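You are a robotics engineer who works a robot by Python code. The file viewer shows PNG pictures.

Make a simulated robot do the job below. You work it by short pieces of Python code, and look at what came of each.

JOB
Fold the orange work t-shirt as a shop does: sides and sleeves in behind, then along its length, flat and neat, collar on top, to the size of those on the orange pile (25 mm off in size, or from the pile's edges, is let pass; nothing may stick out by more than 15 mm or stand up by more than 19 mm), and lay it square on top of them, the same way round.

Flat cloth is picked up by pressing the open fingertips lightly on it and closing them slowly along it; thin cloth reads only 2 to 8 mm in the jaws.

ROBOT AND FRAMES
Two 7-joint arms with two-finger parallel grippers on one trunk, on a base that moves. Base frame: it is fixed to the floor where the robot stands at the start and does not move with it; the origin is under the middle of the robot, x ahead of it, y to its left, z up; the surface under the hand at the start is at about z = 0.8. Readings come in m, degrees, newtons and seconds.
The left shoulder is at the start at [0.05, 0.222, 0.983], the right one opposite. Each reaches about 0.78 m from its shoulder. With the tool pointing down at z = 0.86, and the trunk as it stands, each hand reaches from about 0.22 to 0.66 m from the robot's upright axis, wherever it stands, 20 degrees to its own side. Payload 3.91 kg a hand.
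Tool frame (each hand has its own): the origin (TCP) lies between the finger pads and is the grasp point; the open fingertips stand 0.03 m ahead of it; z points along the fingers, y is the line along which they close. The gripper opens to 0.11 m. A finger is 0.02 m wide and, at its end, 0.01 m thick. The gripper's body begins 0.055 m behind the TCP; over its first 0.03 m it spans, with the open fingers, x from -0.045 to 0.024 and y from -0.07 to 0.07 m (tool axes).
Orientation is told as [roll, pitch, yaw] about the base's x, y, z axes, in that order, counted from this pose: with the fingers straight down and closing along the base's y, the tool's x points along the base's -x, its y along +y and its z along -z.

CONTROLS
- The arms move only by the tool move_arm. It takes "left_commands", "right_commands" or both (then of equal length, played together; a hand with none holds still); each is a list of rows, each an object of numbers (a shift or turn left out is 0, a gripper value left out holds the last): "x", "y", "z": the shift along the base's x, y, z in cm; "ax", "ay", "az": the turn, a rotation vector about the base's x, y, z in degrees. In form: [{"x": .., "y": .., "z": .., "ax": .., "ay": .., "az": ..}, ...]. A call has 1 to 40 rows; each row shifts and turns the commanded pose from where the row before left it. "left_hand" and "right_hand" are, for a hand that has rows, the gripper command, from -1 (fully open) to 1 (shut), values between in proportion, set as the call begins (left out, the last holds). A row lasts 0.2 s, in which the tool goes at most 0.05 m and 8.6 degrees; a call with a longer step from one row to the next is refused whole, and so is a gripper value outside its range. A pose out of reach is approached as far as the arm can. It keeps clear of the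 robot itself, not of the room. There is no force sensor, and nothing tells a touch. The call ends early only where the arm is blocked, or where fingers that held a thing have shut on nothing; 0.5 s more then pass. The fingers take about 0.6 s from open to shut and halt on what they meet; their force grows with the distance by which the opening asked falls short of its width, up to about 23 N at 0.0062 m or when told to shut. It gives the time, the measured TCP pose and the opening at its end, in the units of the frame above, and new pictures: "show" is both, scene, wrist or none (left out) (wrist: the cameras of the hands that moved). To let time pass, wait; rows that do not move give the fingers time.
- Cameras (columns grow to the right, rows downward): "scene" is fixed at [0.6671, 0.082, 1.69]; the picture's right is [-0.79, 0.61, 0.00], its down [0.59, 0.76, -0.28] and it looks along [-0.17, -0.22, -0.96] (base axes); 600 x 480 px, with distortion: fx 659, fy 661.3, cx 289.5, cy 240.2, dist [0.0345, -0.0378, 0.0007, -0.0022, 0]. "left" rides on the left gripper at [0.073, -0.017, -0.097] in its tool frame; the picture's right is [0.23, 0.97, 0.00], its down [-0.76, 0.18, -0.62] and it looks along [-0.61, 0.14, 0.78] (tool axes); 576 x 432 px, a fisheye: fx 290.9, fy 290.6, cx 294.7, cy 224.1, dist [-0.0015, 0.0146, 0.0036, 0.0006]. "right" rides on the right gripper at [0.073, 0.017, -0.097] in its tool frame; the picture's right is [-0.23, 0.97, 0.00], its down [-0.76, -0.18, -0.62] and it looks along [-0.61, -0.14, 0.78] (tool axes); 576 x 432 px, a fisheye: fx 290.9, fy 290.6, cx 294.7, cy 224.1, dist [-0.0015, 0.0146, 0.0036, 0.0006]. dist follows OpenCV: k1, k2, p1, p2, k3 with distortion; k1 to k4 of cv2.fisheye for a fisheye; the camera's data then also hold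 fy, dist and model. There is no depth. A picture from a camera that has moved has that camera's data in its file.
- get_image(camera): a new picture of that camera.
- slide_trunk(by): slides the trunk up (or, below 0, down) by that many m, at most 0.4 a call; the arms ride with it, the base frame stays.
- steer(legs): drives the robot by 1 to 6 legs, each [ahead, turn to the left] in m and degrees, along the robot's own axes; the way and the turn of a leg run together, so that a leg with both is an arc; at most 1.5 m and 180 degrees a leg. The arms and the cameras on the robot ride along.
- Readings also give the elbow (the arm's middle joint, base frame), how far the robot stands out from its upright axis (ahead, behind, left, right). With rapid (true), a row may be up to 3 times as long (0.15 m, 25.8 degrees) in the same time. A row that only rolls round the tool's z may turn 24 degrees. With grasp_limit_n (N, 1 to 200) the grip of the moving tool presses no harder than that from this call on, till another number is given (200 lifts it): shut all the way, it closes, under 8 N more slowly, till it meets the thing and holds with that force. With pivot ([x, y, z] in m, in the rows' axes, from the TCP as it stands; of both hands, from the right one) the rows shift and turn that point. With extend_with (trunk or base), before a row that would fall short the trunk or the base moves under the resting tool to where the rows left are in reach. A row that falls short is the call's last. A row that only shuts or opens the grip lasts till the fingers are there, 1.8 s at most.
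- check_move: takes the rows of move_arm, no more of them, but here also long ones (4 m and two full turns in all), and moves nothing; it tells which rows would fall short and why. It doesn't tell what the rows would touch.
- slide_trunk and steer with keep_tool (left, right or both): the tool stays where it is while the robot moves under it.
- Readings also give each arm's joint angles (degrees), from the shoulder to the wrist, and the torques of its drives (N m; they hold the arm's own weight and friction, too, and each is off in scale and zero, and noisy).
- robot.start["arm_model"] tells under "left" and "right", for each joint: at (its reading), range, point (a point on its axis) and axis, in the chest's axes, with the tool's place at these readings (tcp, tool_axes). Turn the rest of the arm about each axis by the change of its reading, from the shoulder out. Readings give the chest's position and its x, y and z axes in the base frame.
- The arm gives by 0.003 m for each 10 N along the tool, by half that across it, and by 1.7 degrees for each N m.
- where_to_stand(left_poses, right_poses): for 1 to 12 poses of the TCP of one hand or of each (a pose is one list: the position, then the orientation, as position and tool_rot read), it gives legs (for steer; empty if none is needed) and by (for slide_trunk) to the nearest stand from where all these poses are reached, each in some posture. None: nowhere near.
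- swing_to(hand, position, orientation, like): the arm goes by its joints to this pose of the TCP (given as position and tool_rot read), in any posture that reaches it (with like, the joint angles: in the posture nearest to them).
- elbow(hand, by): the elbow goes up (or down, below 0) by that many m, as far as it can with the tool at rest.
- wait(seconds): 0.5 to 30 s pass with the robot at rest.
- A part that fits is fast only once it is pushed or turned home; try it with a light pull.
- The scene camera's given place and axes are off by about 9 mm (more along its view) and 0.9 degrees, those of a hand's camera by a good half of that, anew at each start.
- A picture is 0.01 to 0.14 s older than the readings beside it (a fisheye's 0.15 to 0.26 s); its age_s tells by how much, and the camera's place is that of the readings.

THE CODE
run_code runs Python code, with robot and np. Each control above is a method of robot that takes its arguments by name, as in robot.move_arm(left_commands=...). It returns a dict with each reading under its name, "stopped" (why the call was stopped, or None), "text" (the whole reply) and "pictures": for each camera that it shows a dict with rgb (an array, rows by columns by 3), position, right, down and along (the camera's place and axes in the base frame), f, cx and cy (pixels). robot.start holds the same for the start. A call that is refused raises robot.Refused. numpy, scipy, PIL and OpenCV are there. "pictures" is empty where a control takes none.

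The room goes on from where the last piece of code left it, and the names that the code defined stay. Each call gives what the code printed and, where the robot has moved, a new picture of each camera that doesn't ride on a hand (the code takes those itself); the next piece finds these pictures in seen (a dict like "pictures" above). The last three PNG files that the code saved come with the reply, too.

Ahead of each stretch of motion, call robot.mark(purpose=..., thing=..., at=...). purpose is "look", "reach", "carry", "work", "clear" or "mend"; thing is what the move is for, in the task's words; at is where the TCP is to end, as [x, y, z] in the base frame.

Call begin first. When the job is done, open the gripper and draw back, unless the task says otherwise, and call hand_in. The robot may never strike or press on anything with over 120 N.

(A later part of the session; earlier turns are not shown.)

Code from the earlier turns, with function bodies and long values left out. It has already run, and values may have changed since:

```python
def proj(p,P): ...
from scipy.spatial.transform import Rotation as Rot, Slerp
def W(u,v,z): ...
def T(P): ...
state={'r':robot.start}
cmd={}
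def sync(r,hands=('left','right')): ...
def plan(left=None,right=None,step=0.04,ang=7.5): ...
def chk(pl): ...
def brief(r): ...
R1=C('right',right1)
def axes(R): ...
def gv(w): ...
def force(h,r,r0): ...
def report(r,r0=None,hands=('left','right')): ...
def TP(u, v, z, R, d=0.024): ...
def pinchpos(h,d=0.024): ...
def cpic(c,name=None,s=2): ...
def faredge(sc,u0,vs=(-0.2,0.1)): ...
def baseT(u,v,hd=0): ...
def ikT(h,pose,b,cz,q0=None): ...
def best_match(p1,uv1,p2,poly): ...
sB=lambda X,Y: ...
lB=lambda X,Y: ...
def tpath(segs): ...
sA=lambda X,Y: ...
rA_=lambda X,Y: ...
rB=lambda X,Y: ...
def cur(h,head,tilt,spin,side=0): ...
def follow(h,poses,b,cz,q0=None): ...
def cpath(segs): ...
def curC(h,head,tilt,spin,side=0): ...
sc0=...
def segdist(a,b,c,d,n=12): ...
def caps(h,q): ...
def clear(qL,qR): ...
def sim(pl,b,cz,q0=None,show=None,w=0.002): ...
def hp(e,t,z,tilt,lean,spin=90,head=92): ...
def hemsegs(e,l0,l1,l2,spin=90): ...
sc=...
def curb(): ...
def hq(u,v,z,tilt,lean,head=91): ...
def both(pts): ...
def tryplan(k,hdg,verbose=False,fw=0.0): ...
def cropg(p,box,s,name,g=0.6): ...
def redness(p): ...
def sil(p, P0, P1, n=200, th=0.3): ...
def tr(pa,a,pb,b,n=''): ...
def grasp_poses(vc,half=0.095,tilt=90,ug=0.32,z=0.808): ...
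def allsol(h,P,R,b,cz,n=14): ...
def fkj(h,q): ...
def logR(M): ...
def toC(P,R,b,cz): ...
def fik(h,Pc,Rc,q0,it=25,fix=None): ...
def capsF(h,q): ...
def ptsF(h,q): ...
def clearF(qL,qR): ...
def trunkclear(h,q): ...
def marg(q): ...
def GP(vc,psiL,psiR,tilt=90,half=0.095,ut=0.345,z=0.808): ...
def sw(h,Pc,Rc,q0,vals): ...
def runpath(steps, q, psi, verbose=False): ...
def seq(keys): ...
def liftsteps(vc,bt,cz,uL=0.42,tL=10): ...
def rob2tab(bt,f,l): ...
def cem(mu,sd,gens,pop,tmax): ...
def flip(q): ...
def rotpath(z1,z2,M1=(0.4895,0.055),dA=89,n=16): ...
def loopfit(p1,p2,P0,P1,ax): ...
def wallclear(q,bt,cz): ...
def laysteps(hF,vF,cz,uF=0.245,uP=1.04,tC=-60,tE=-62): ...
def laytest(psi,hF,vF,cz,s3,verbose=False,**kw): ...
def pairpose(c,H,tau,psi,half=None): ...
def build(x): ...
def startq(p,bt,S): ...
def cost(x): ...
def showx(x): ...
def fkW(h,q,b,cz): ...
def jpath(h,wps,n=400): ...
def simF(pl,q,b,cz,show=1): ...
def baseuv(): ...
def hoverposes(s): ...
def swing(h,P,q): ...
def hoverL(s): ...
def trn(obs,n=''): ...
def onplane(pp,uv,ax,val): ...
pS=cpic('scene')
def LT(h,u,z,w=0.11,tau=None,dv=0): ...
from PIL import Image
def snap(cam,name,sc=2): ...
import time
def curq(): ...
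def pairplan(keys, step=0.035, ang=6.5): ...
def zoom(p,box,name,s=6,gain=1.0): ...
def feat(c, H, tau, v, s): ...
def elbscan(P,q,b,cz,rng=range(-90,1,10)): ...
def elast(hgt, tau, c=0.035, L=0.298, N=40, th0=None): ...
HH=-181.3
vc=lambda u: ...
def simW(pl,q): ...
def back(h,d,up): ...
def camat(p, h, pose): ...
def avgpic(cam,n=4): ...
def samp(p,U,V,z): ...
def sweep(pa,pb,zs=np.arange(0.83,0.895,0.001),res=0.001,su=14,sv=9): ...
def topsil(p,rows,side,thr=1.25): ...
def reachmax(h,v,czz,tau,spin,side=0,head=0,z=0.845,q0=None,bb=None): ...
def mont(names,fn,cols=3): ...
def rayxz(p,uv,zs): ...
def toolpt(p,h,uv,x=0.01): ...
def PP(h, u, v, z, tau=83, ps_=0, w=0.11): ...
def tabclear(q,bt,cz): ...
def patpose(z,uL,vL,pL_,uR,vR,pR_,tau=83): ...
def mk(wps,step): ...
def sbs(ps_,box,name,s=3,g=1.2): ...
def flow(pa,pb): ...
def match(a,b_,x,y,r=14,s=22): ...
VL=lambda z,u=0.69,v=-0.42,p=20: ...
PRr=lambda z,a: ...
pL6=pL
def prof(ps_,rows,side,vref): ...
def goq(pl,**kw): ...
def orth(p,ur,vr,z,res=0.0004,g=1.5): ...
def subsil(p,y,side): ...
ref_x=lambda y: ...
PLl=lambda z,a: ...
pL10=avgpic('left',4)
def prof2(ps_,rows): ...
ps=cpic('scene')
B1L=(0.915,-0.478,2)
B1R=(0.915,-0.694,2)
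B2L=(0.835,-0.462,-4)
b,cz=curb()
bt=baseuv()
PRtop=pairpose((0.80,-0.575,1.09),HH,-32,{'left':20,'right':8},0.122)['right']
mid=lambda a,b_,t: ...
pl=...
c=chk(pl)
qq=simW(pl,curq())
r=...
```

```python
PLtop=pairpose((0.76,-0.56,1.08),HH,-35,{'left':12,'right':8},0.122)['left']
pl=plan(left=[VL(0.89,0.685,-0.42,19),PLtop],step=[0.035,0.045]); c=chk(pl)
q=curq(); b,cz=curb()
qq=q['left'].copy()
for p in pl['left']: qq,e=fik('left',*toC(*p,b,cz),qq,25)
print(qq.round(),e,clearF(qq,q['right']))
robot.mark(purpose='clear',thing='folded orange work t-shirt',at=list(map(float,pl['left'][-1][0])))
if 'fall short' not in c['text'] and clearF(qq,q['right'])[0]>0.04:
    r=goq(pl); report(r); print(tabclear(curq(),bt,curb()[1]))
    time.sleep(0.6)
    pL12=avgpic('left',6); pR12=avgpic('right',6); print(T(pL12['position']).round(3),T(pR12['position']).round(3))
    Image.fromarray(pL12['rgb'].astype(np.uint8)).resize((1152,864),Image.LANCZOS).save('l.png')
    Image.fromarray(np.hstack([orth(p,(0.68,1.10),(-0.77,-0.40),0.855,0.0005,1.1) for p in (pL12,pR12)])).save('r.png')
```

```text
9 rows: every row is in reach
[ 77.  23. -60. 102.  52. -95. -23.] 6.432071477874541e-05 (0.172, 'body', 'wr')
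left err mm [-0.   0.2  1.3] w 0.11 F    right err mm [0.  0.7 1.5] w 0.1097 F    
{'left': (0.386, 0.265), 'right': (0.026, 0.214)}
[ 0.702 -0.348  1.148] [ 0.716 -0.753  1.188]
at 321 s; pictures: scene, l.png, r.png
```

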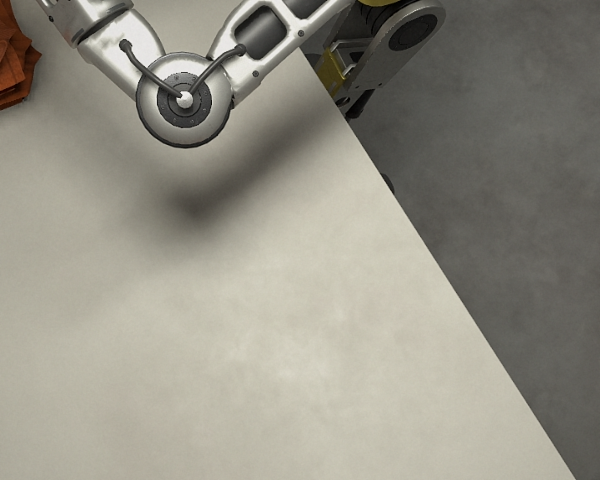

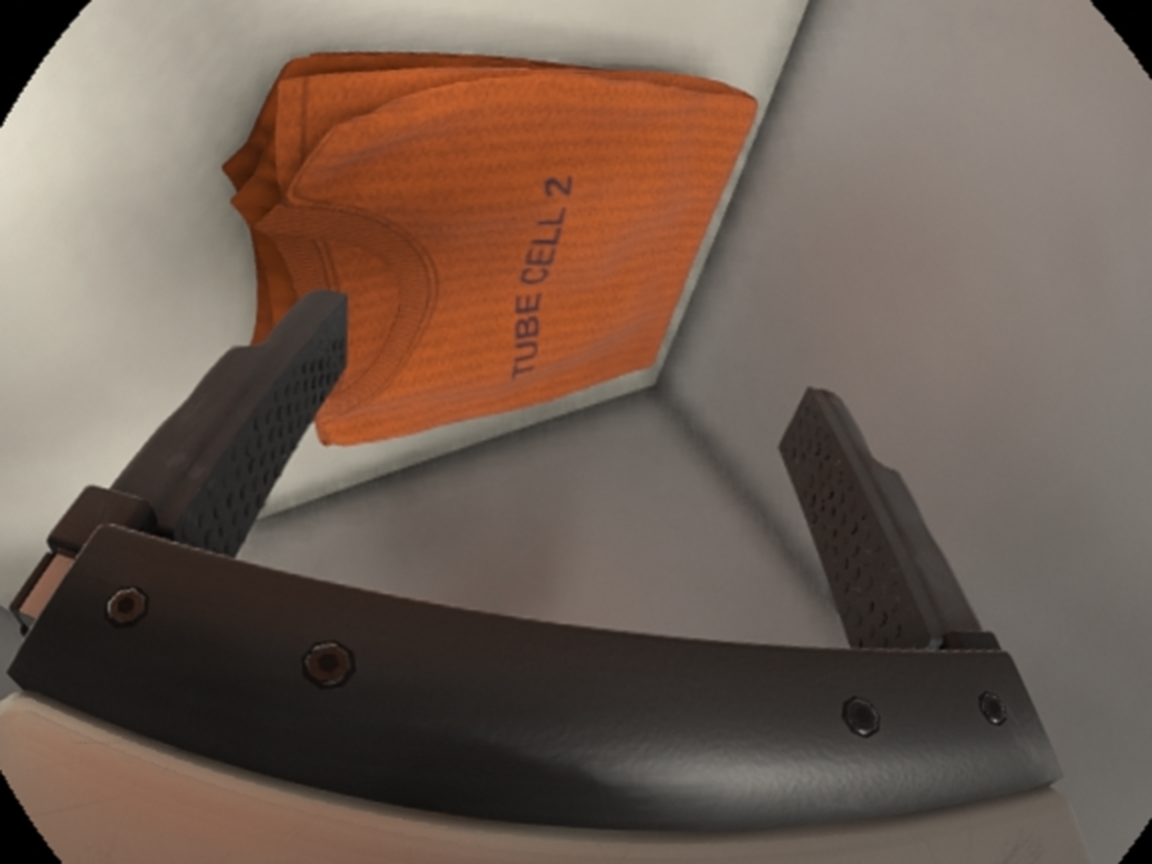

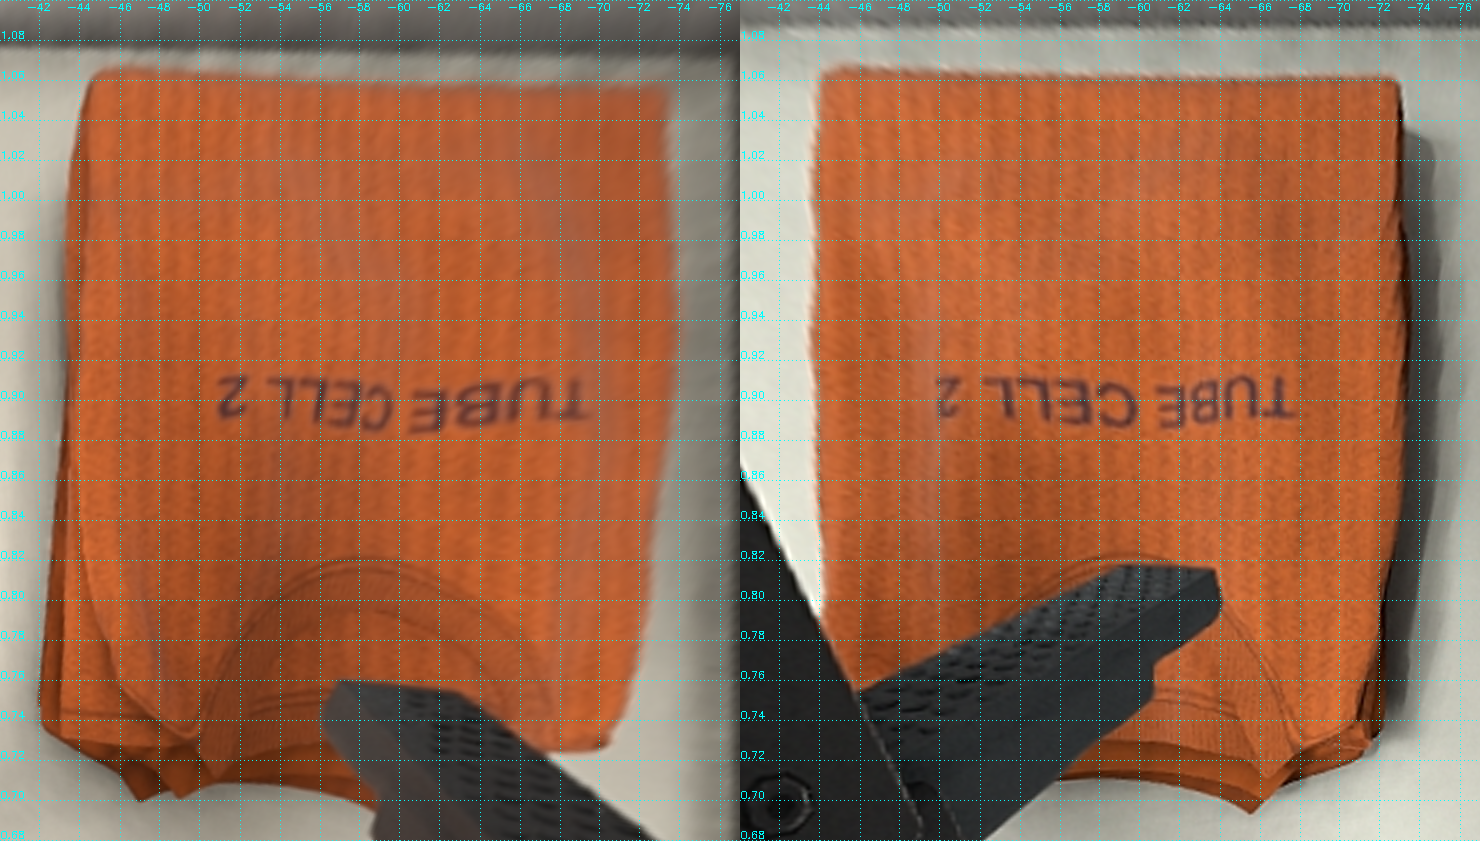

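```python
print(T(R1['position']).round(3),R1.keys())
Image.fromarray(np.hstack([orth(R1,(0.68,1.10),(-0.77,-0.40),0.83,0.0005,1.1)])).save('a.png')
Image.fromarray(R1['rgb']).resize((1152,864),Image.LANCZOS).save('b.png')
```

```text
[ 0.608 -0.51   1.265] dict_keys(['position', 'right', 'down', 'along', 'f', 'cx', 'cy', 'fy', 'dist', 'model', 'age_s', 'rgb'])
at 321 s; pictures: a.png, b.png
```

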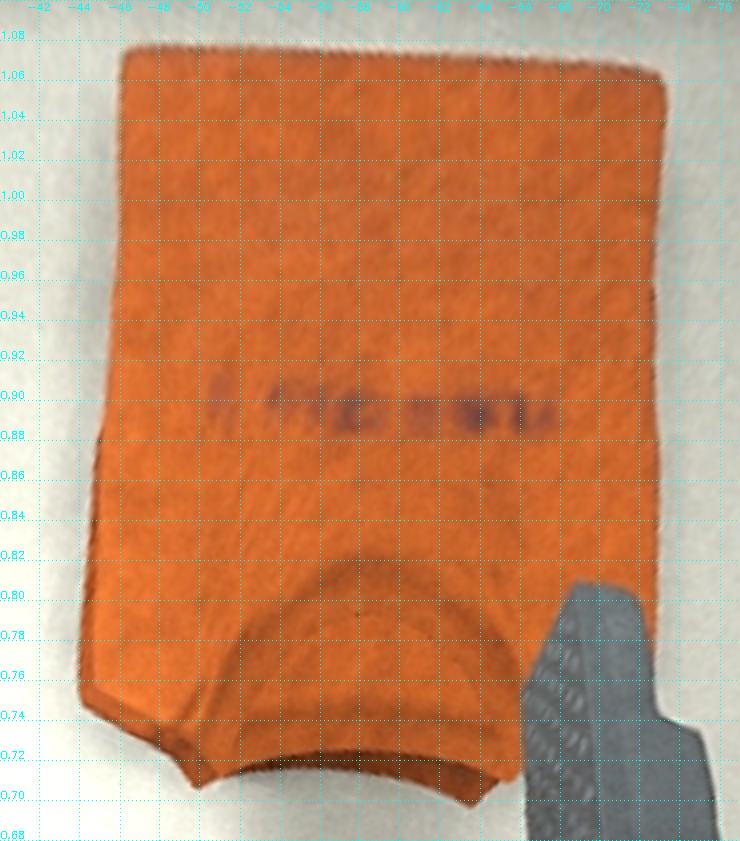

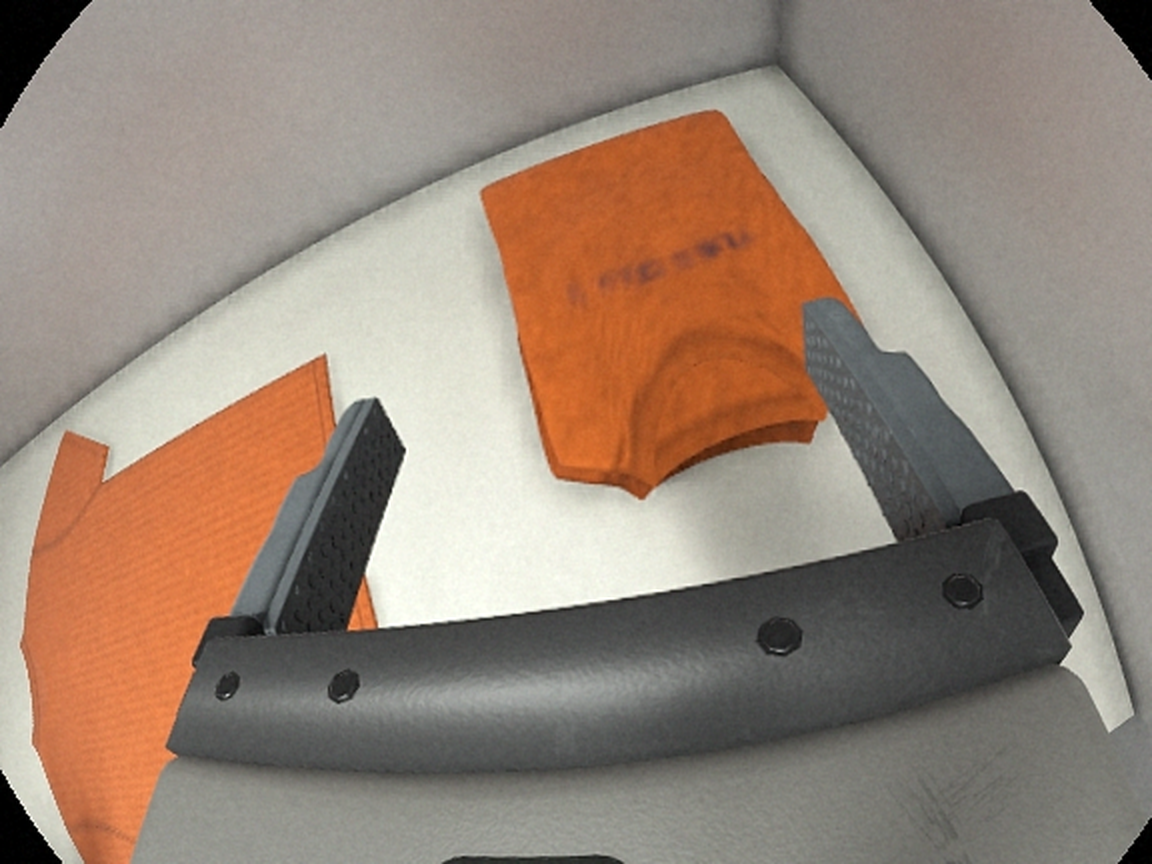

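```python
Image.fromarray(orth(pS,(0.27,0.69),(-0.13,0.24),0.818,0.0005,1.1)).save('a.png')
Image.fromarray(orth(sc0,(0.33,0.80),(-0.45,0.30),0.81,0.0008,1.1)).save('b.png')
Image.fromarray(orth(sc,(0.33,0.80),(-0.45,0.30),0.81,0.0008,1.1)).save('c.png')
```

```text
at 321 s; pictures: a.png, b.png, c.png
```

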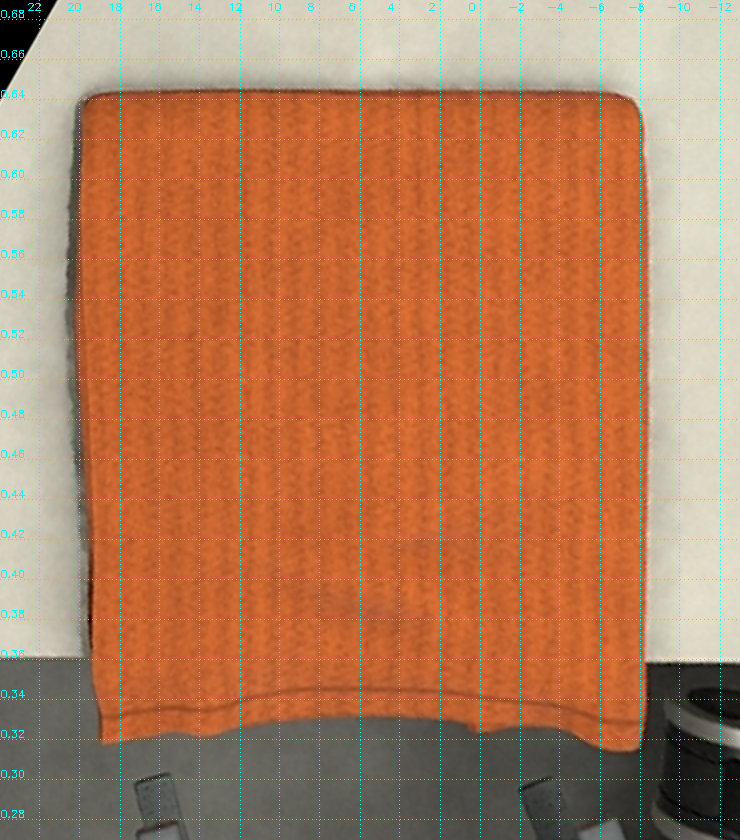

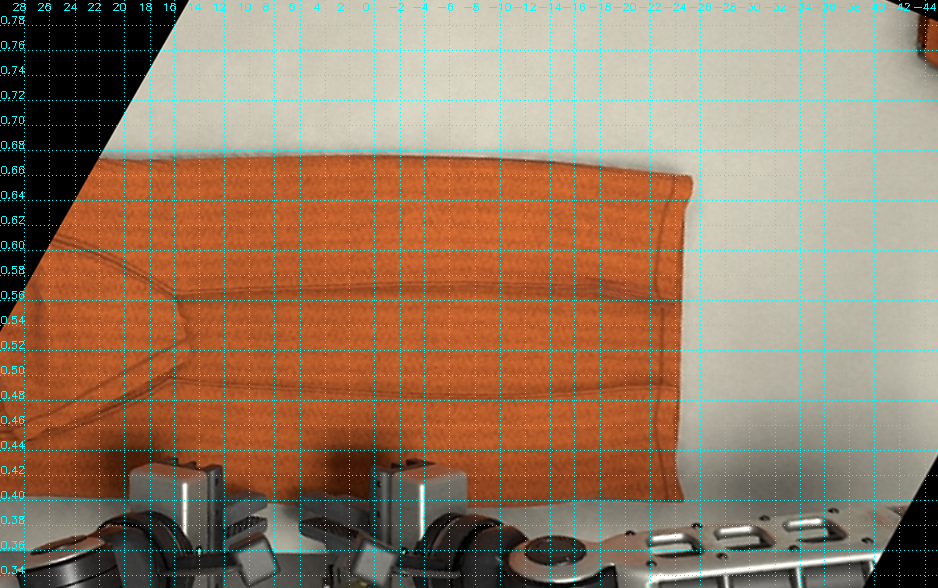

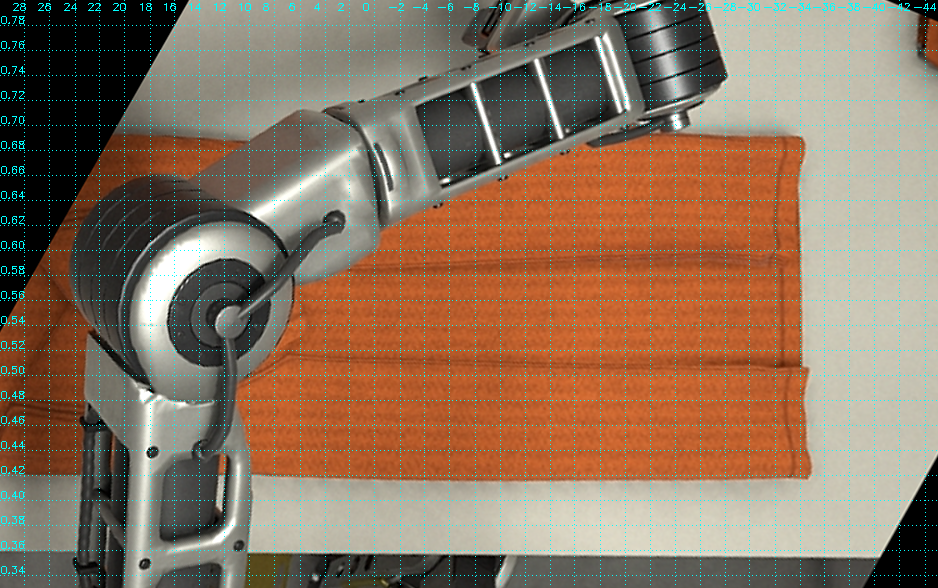

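```python
TK=lambda u,v,z,p=3:PP('left',u,v,z,83,p)
pl=plan(left=[TK(0.93,-0.42,0.92),TK(0.972,-0.416,0.872),TK(0.972,-0.416,0.8445)],step=[0.045,0.035,0.02]); c=chk(pl)
robot.mark(purpose='mend',thing='bulging left side fold of the orange work t-shirt',at=list(map(float,TK(0.972,-0.445,0.8445)[0])))
if 'fall short' not in c['text']:
    r=goq(pl); report(r); time.sleep(0.8)
    tL0=avgpic('left',3); tR0=avgpic('right',3)
    Image.fromarray(tL0['rgb'].astype(np.uint8)).resize((1152,864),Image.LANCZOS).save('l.png')
    Image.fromarray(tR0['rgb'].astype(np.uint8)).resize((1152,864),Image.LANCZOS).save('r.png')
```

```text
11 rows: every row is in reach
left err mm [0.3 0.7 0.5] w 0.11 F    right err mm [0.2 0.3 1.3] w 0.1097 F
at 324 s; pictures: scene, l.png, r.png
```

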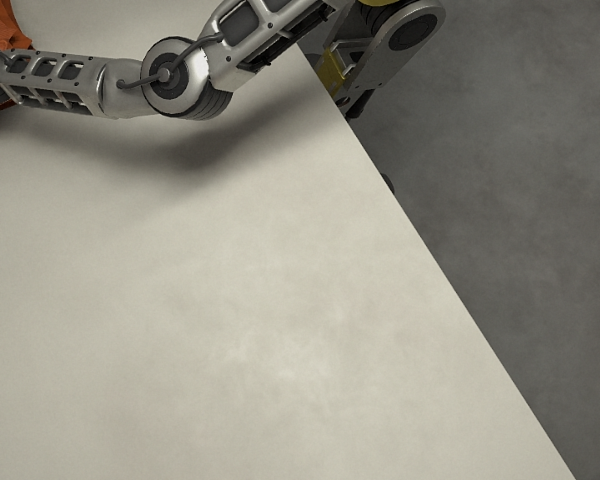

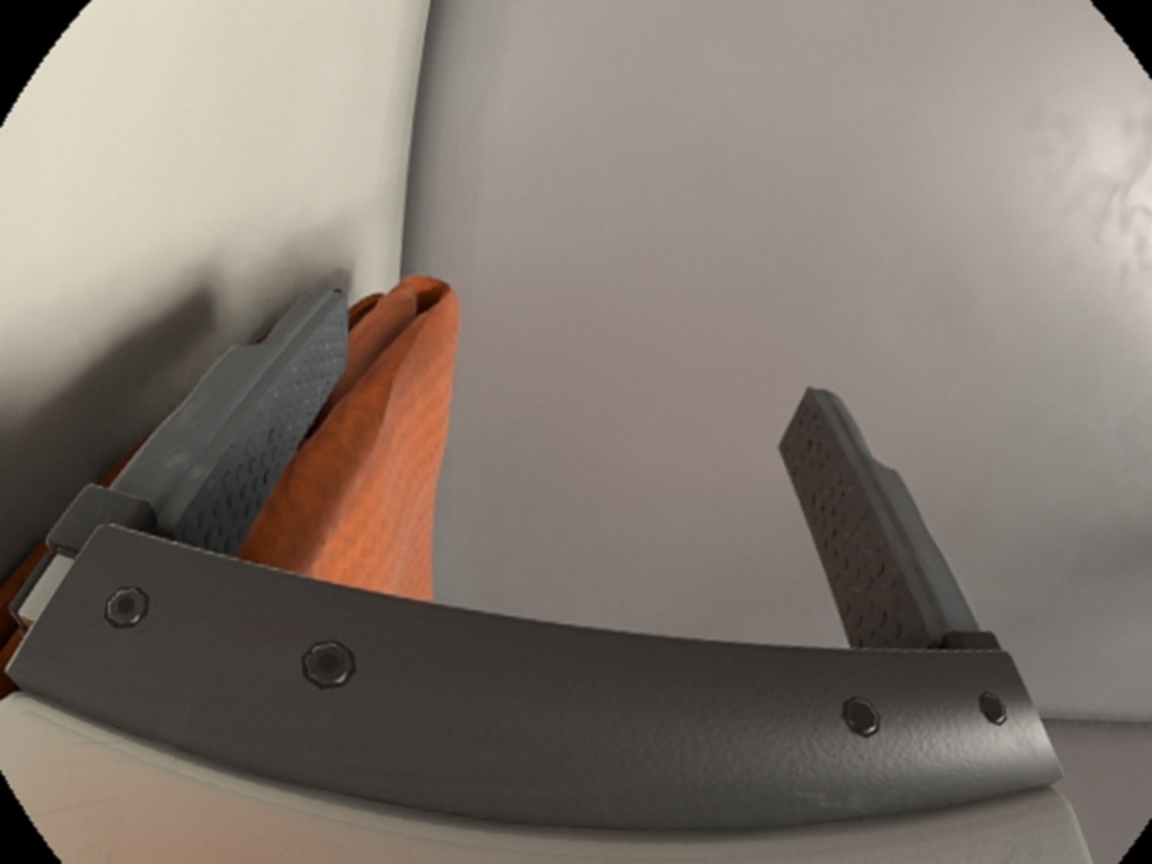

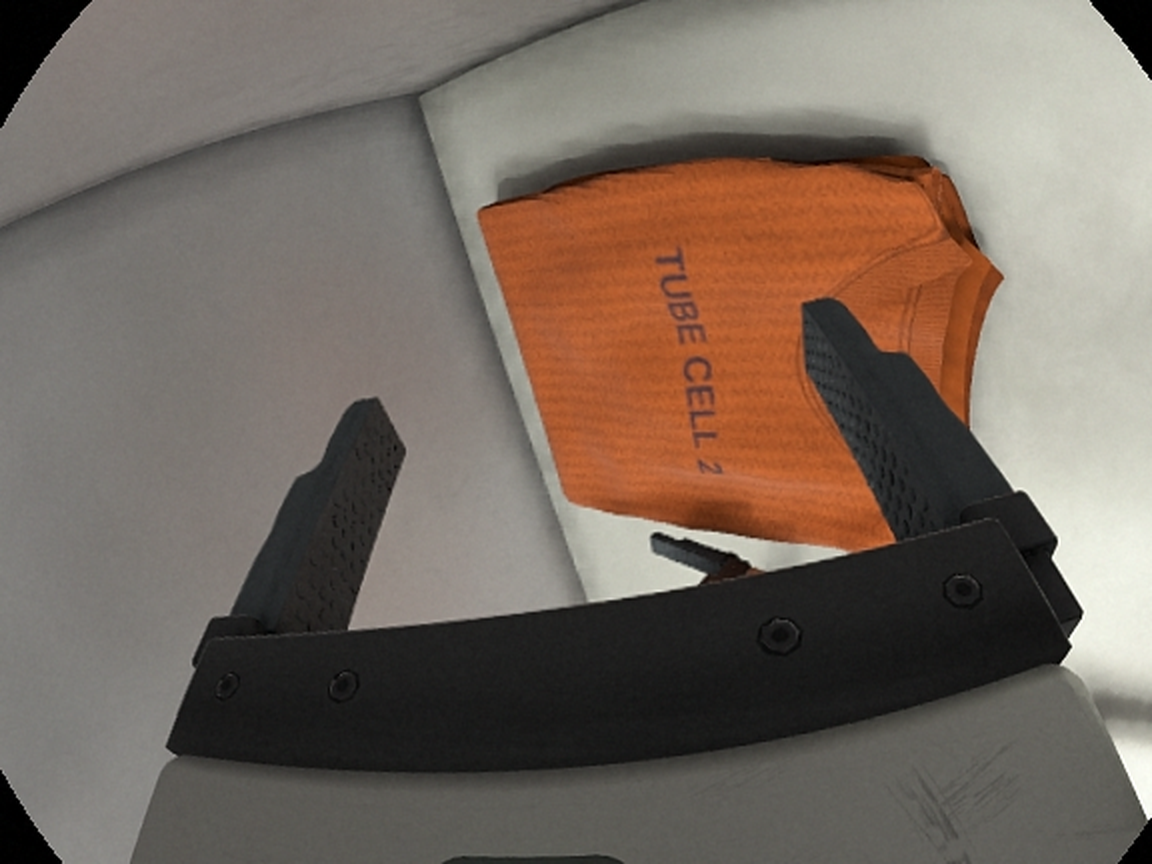

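```python
pl=plan(left=[TK(0.972,-0.447,0.8445)],step=0.006); c=chk(pl)
r=goq(pl); report(r); time.sleep(0.5)
tL1=avgpic('left',2); tR1=avgpic('right',3)
pl=plan(left=[TK(0.972,-0.416,0.8445)],step=0.011)
r=goq(pl); report(r); time.sleep(1.0)
tL2=avgpic('left',3); tR2=avgpic('right',3)
sbs([tL0,tL1,tL2],(100,200,520,640),'l.png',3)
Image.fromarray(np.hstack([orth(p,(0.72,1.09),(-0.76,-0.39),0.858,0.0007,1.1) for p in (tR0,tR1,tR2)])).save('r.png')
def edges(p,z=0.858,us=(0.80,0.84,0.88,0.92,0.96,1.0,1.04)):
    vs=np.arange(-0.39,-0.78,-0.0005); out=[]
    for u in us:
        U,V=np.meshgrid(u+np.arange(-0.004,0.0041,0.001),vs,indexing='ij'); I=samp(p,U,V,z).mean(0)
        s=(I[:,0]-I[:,2])/(I[:,0]+I[:,2]+20); x=np.where(s>0.27)[0]
        out.append((round(vs[x[0]]*1000,1),round(vs[x[-1]]*1000,1)))
    return [(float(a),float(b_)) for a,b_ in out]
for p in (tR0,tR1,tR2): print(edges(p))
```

```text
6 rows: every row is in reach
left err mm [-0.   0.7  1.6] w 0.11 F    right err mm [0.1 0.5 1.4] w 0.1097 F    
left err mm [0.  0.9 1. ] w 0.11 F    right err mm [0.  0.7 1.4] w 0.1097 F    
[(-446.5, -723.5), (-444.0, -730.5), (-403.0, -733.0), (-441.5, -735.0), (-441.5, -735.0), (-441.5, -731.5), (-443.5, -731.0)]
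[(-447.0, -723.0), (-445.0, -730.5), (-423.0, -733.0), (-446.0, -735.0), (-446.0, -735.0), (-444.5, -731.5), (-442.5, -731.0)]
[(-446.0, -723.5), (-444.5, -730.5), (-397.0, -733.0), (-442.0, -734.5), (-442.5, -735.0), (-440.5, -731.5), (-442.5, -731.0)]
at 326 s; pictures: scene, l.png, r.png
```

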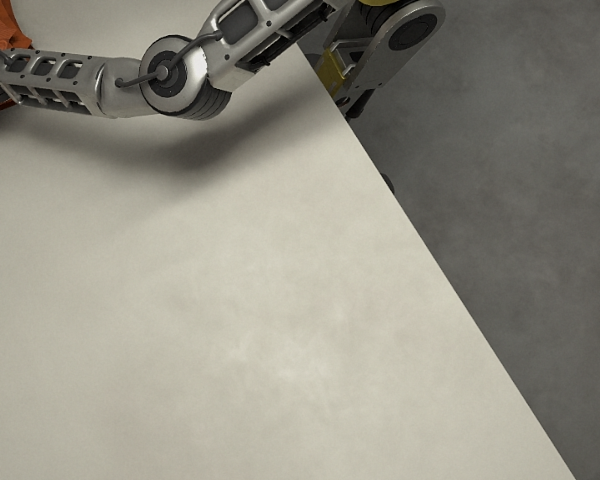

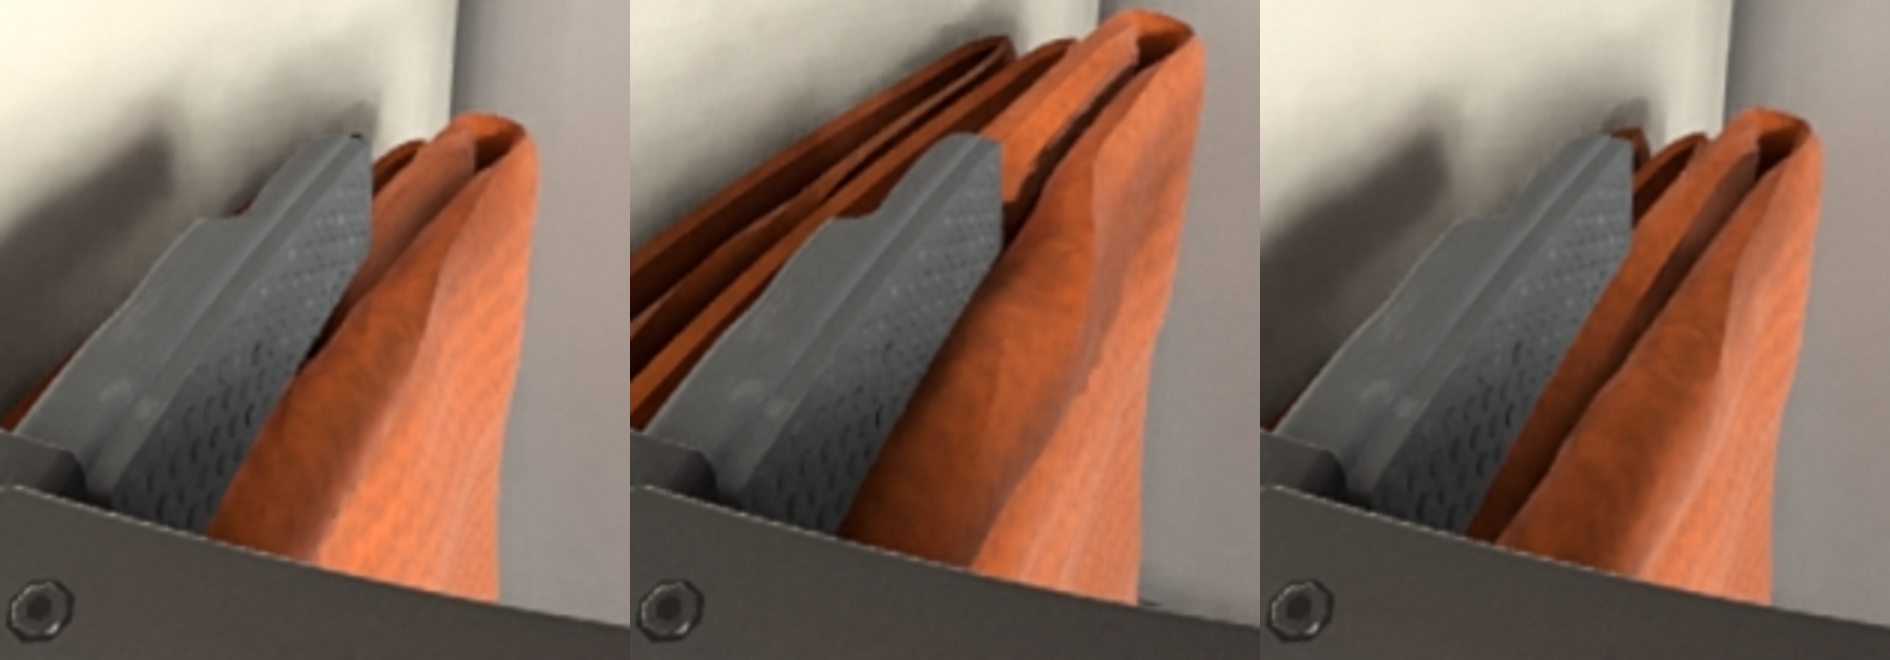

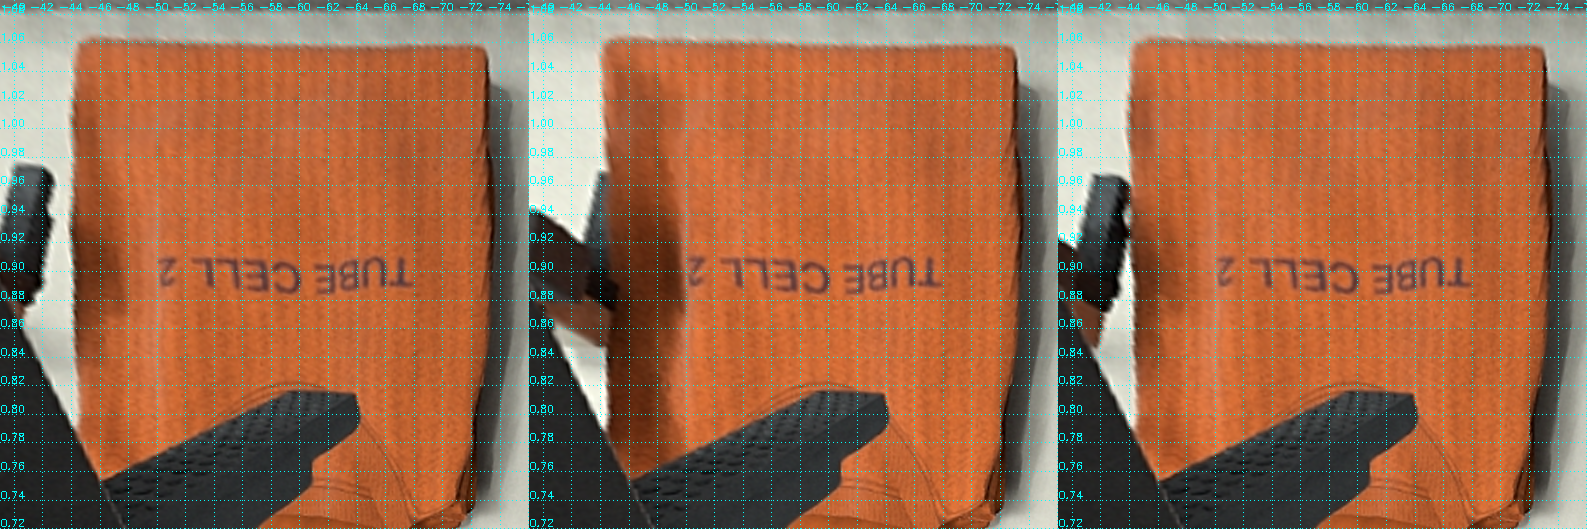

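```python
r=robot.wait(seconds=0.6); state['r']=r
tL3=avgpic('left',4); tR3=avgpic('right',4)
sbs([tL0,tL3],(100,200,520,640),'l.png',4)
Image.fromarray(np.hstack([orth(p,(0.84,1.09),(-0.50,-0.39),z,0.0003,1.1) for p,z in ((tR3,0.858),(tL3,0.845),(tL3,0.857))])).save('r.png')
print(edges(tR3)); print(T(tL3['position']).round(4))
P,R=cmd['left']; A=axes(R); d=A[:,1]*(-np.sign(A[2,1]))
for nm,X in (('tip top inner',P+0.03*A[:,2]+0.055*d-0.01*A[:,0]),('tip top outer',P+0.03*A[:,2]+0.055*d+0.01*A[:,0]),('base top inner',P-0.045*A[:,2]+0.055*d-0.01*A[:,0])): print(nm,T(X).round(4))
```

```text
[(-446.0, -723.5), (-444.5, -730.5), (-399.5, -733.0), (-442.5, -735.0), (-442.5, -735.0), (-440.5, -732.0), (-442.5, -731.5)]
[ 0.866  -0.3392  0.9122]
tip top inner [ 0.9725 -0.426   0.8545]
tip top outer [ 0.974  -0.4061  0.8544]
base top inner [ 0.8982 -0.4204  0.8636]
at 327 s; pictures: scene, l.png, r.png
```

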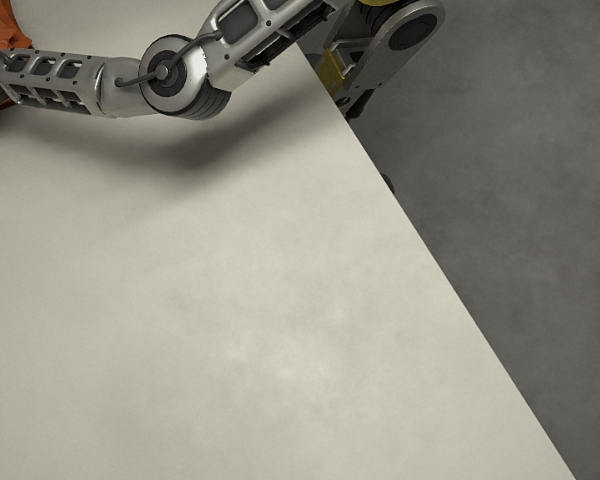

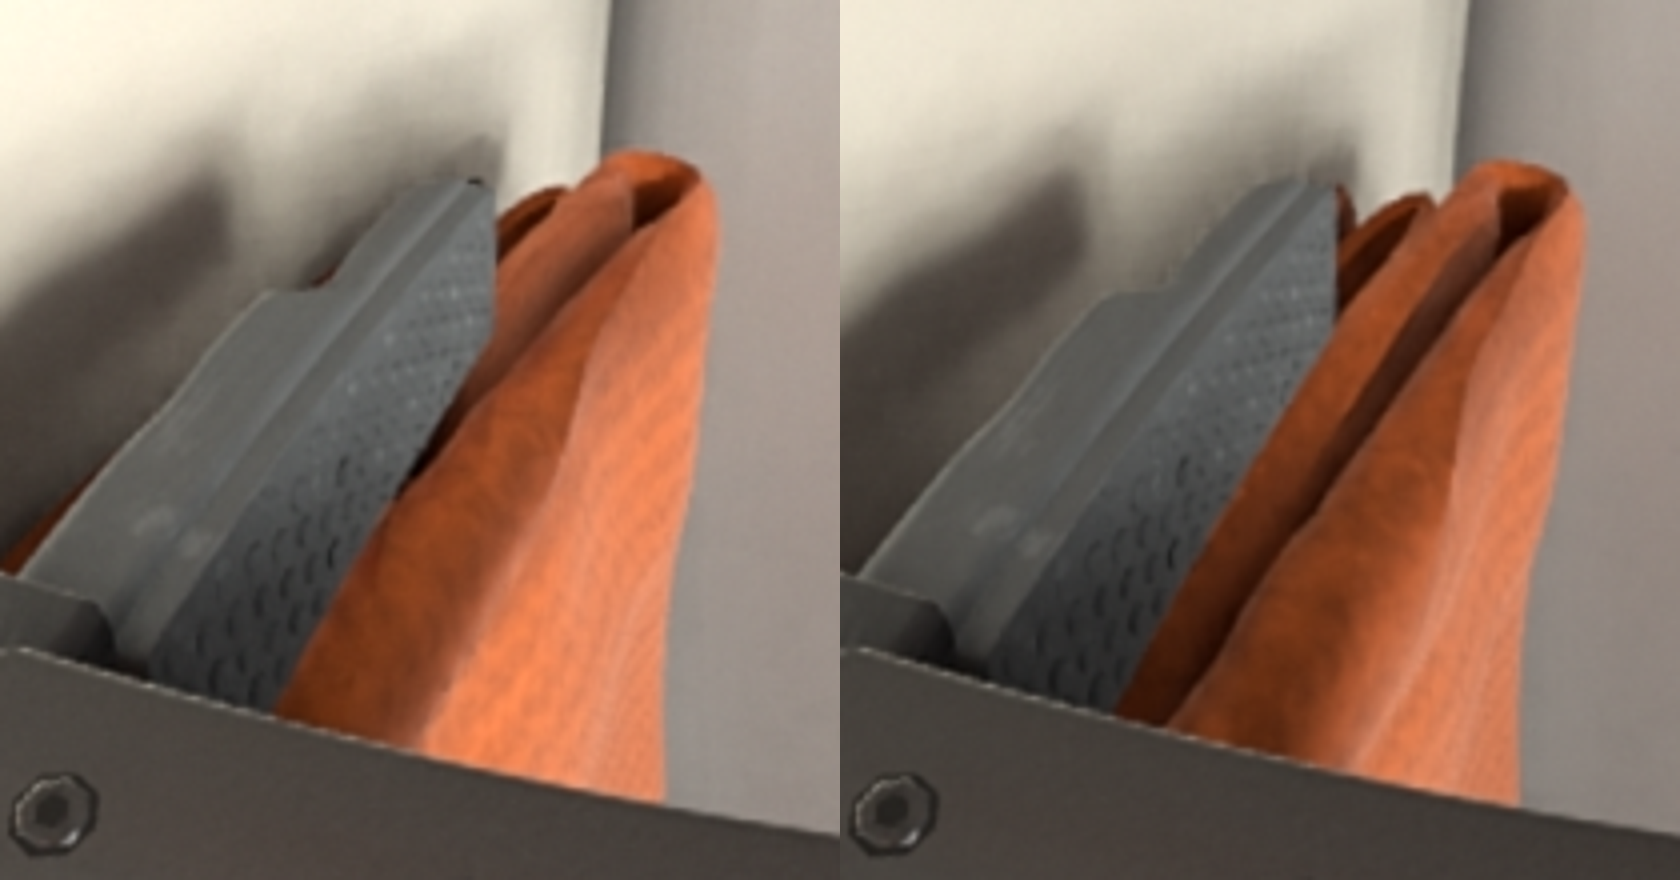

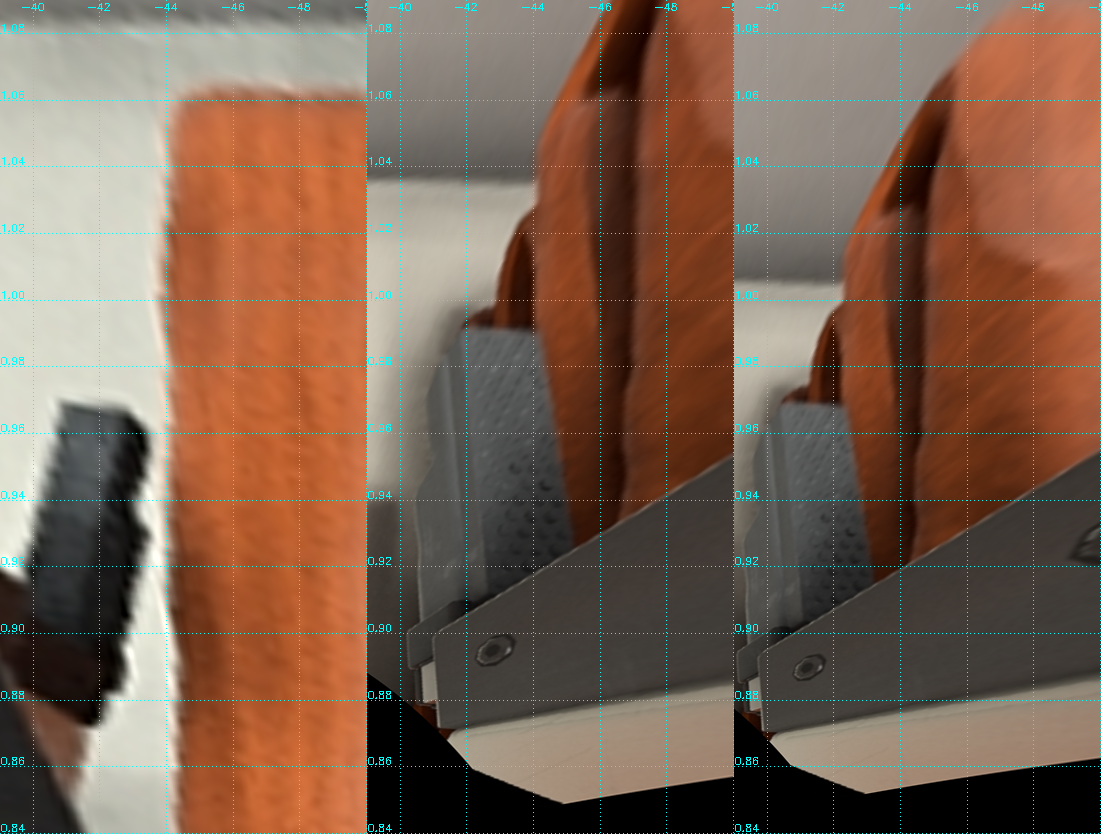

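```python
PLe=pairpose((0.80,-0.635,1.05),HH,-42,{'left':-4,'right':8},0.122)['left']
qc=camat(tL3,'left',PLe); print(T(qc['position']).round(3),(proj(qc,np.array([W(u,v,0.85) for u,v in ((0.73,-0.43),(0.9,-0.43),(1.07,-0.44),(1.06,-0.73),(0.9,-0.73))]))*2).round().tolist())
pl=plan(left=[TK(0.965,-0.416,0.90),PLe],step=[0.03,0.045]); c=chk(pl)
q=curq(); b,cz=curb(); qq=q['left'].copy()
for p in pl['left']: qq,e=fik('left',*toC(*p,b,cz),qq,25)
print(qq.round(),e,clearF(qq,q['right']))
robot.mark(purpose='look',thing='left edge of the folded orange work t-shirt',at=list(map(float,pl['left'][-1][0])))
if 'fall short' not in c['text'] and clearF(qq,q['right'])[0]>0.04:
    r=goq(pl); r=robot.wait(seconds=0.6); state['r']=r; report(r)
    eL=avgpic('left',6); eR=avgpic('right',6); print(T(eL['position']).round(3),T(eR['position']).round(3))
    Image.fromarray(eL['rgb'].astype(np.uint8)).resize((1152,864),Image.LANCZOS).save('l.png')
    Image.fromarray(np.hstack([orth(eL,(0.68,1.10),(-0.54,-0.40),0.85,0.0004,1.2),orth(eR,(0.68,1.10),(-0.77,-0.63),0.85,0.0004,1.2)])).save('r.png')
```

```text
[ 0.722 -0.451  1.126] [[143.0, 13.0], [494.0, 39.0], [689.0, 103.0], [592.0, 434.0], [435.0, 488.0]]
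8 rows: every row is in reach
[  76.   -1.  -65.   77.   27. -100.  -24.] 4.5338942670784536e-05 (0.062, 'fore', 'fore')
left err mm [-0.4  0.3  1.1] w 0.11 F    right err mm [0.1 0.5 1.4] w 0.1097 F    
[ 0.719 -0.451  1.125] [ 0.716 -0.753  1.188]
Traceback (most recent call last):
  File "code233", line 12, in <module>
    Image.fromarray(np.hstack([orth(eL,(0.68,1.10),(-0.54,-0.40),0.85,0.0004,1.2),orth(eR,(0.68,1.10),(-0.77,-0.63),0.85,0.0004,1.2)])).save('r.png')
                               ~~~~^^^^^^^^^^^^^^^^^^^^^^^^^^^^^^^^^^^^^^^^^^^^^^
  File "code214", line 7, in orth
    if round(v*100)%2==0: I[::4,x]=(0,255,255); cv2.putText(I,'%d'%round(v*100),(x-12,10),0,0.35,(0,255,255))
                          ~^^^^^^^
IndexError: index 350 is out of bounds for axis 1 with size 350
at 330 s; pictures: scene, l.png
```

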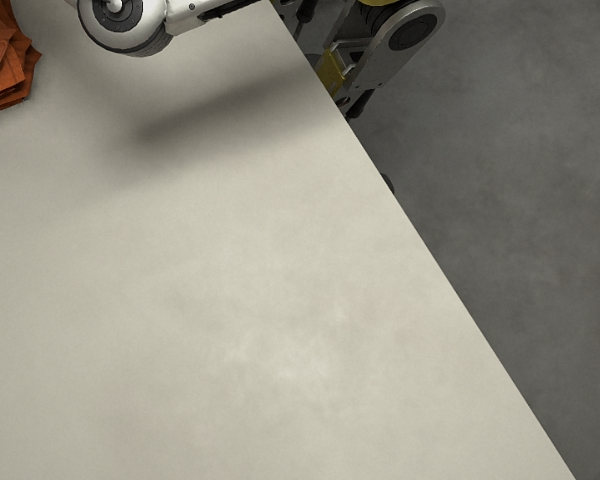

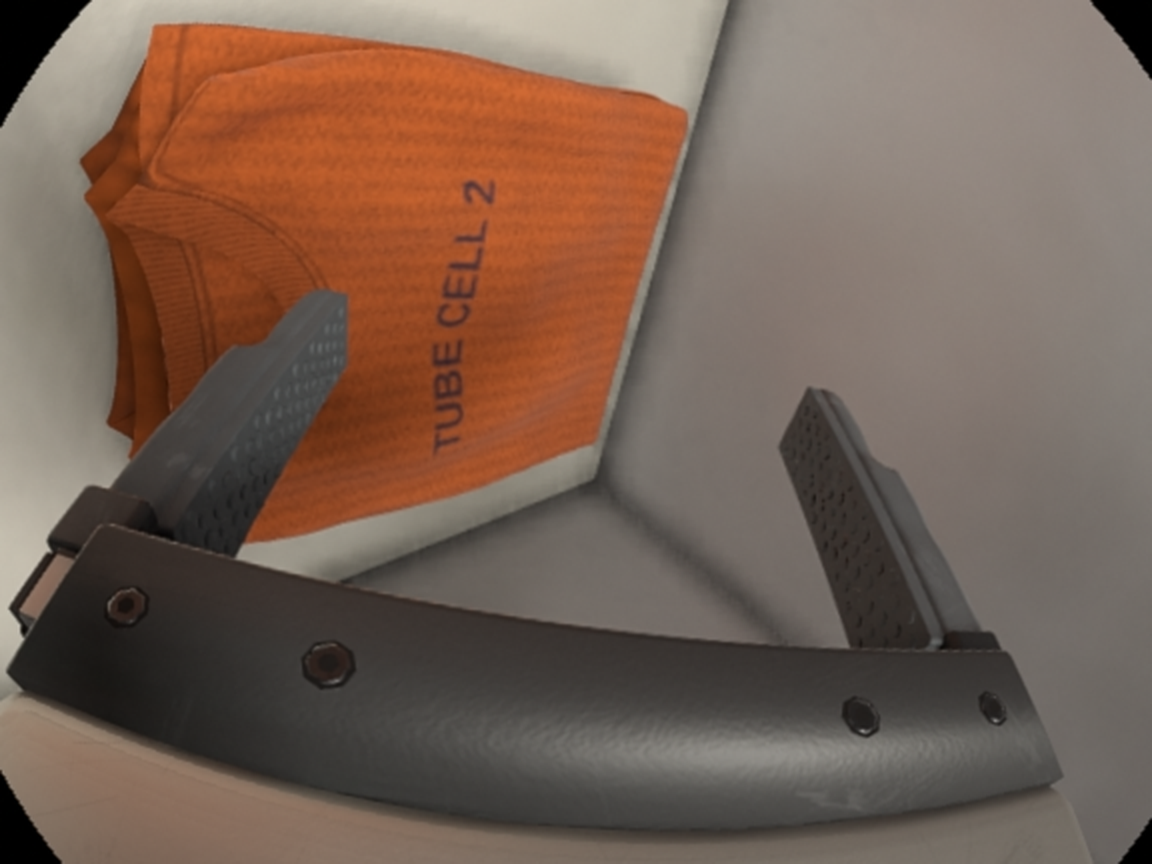

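```python
Image.fromarray(np.hstack([orth(eL,(0.681,1.10),(-0.539,-0.40),0.85,0.0004,1.2),orth(eR,(0.681,1.10),(-0.769,-0.63),0.85,0.0004,1.2)])).save('r.png')
def edge1(p,u,v0,v1,z):
    vs=np.linspace(v0,v1,241); U,V=np.meshgrid(u+np.arange(-0.003,0.0031,0.001),vs,indexing='ij'); I=samp(p,U,V,z).mean(0)
    s=I[:,0]-I[:,2]; s=s/(I[:,0]+I[:,2]+10); lo=np.median(s[:20]); hi=np.median(s[-40:]); i=np.where(s>(lo+hi)/2)[0][0]
    return vs[i]
print('u  left  right  width | pile left right width')
for u in np.arange(0.74,1.061,0.02):
    l=edge1(eL,u,-0.415,-0.475,0.85); r_=edge1(eR,u,-0.755,-0.695,0.85)
    try: pl_=edge1(R1,u,-0.425,-0.485,0.832); pr=edge1(R1,u,-0.755,-0.695,0.832)
    except Exception: pl_=pr=np.nan
    print('%.2f %.1f %.1f %.1f | %.1f %.1f %.1f'%(u,l*1e3,r_*1e3,(l-r_)*1e3,pl_*1e3,pr*1e3,(pl_-pr)*1e3))
us,vs,Hm,Sc,S=sweep(eL,eR,zs=np.arange(0.838,0.882,0.001),su=16,sv=10)
print('      ',' '.join('%5d'%round(v*1000) for v in vs[40:330:20]))
for i in range(40,390,20): print('%.2f'%us[i],' '.join(('%5d'%round((Hm[i,j]-0.8)*1000) if Sc[i,j]>0.5 else '    .') for j in range(40,330,20)))
```

```text
u  left  right  width | pile left right width
0.74 -434.0 -721.2 287.2 | -454.0 -755.0 301.0
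0.76 -434.0 -722.5 288.5 | -439.8 -755.0 315.3
0.78 -435.7 -722.2 286.5 | -440.5 -755.0 314.5
0.80 -436.8 -722.8 286.0 | -442.5 -755.0 312.5
0.82 -438.0 -726.5 288.5 | -444.2 -727.0 282.8
0.84 -439.0 -729.5 290.5 | -446.0 -727.5 281.5
0.86 -439.2 -731.8 292.5 | -447.5 -727.8 280.2
0.88 -440.0 -732.5 292.5 | -449.8 -727.2 277.5
0.90 -441.8 -733.2 291.5 | -453.5 -725.5 272.0
0.92 -443.5 -734.2 290.7 | -455.2 -725.2 270.0
0.94 -444.2 -735.5 291.3 | -456.2 -725.8 269.5
0.96 -444.5 -735.0 290.5 | -458.5 -725.0 266.5
0.98 -444.2 -733.5 289.3 | -460.0 -725.5 265.5
1.00 -442.5 -731.8 289.2 | -459.8 -727.5 267.8
1.02 -441.2 -731.5 290.3 | -459.5 -729.2 269.7
1.04 -443.0 -731.5 288.5 | -459.8 -731.2 271.5
1.06 -444.5 -729.2 284.7 | -460.5 -727.5 267.0
        -450  -470  -490  -510  -530  -550  -570  -590  -610  -630  -650  -670  -690  -710  -730
1.06    50    52     .     .     .    59    59    58    47    49    50    49    48     .     .
1.04    65    65    65    65    64    60    58    58    60    62    63    61    60    61     .
1.02    65    65    64    65    64    73    58    58     .    74     .     .    59    72     .
1.00    65    65    64    38    65     .    58    59    38    40    42    43    82    72     .
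0.98    68    67    65    66    66    52     .    60    38    67    68    43    82     .     .
0.96     .     .    64    65    66    66     .     .    62     .    69    43     .    65     .
0.94     .     .    63    64    65    66    66     .     .     .    67    68     .    76     .
0.92     .     .    62    65    64    62    61    56    55    57    66    68     .    64     .
0.90     .     .     .    65    63    62    60    55    55    56    66    68    68    63     .
0.88     .     .     .    64    63    61    59    54    54    56    66    68    68    62     .
0.86     .     .     .    64    63     .     .    54    51    77     .    67    40    61     .
0.84     .     .    70     .     .     .    48    48    48     .     .    66    39    61     .
0.82     .     .    57     .     .    49     .    73     .     .     .    65    39    60     .
0.80     .     .    56     .     .    51     .     .     .     .    63    64    61    61     .
0.78     .     .     .    55     .     .     .     .     .     .     .    63    60    61     .
0.76     .     .     .     .     .     .     .     .     .     .     .     .    71     .     .
0.74     .     .     .     .     .     .     .    42    40     .     .     .     .     .     .
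0.72     .     .     .     .     .     .     .    38    39     .     .     .     .     .     .
at 330 s; pictures: r.png
```

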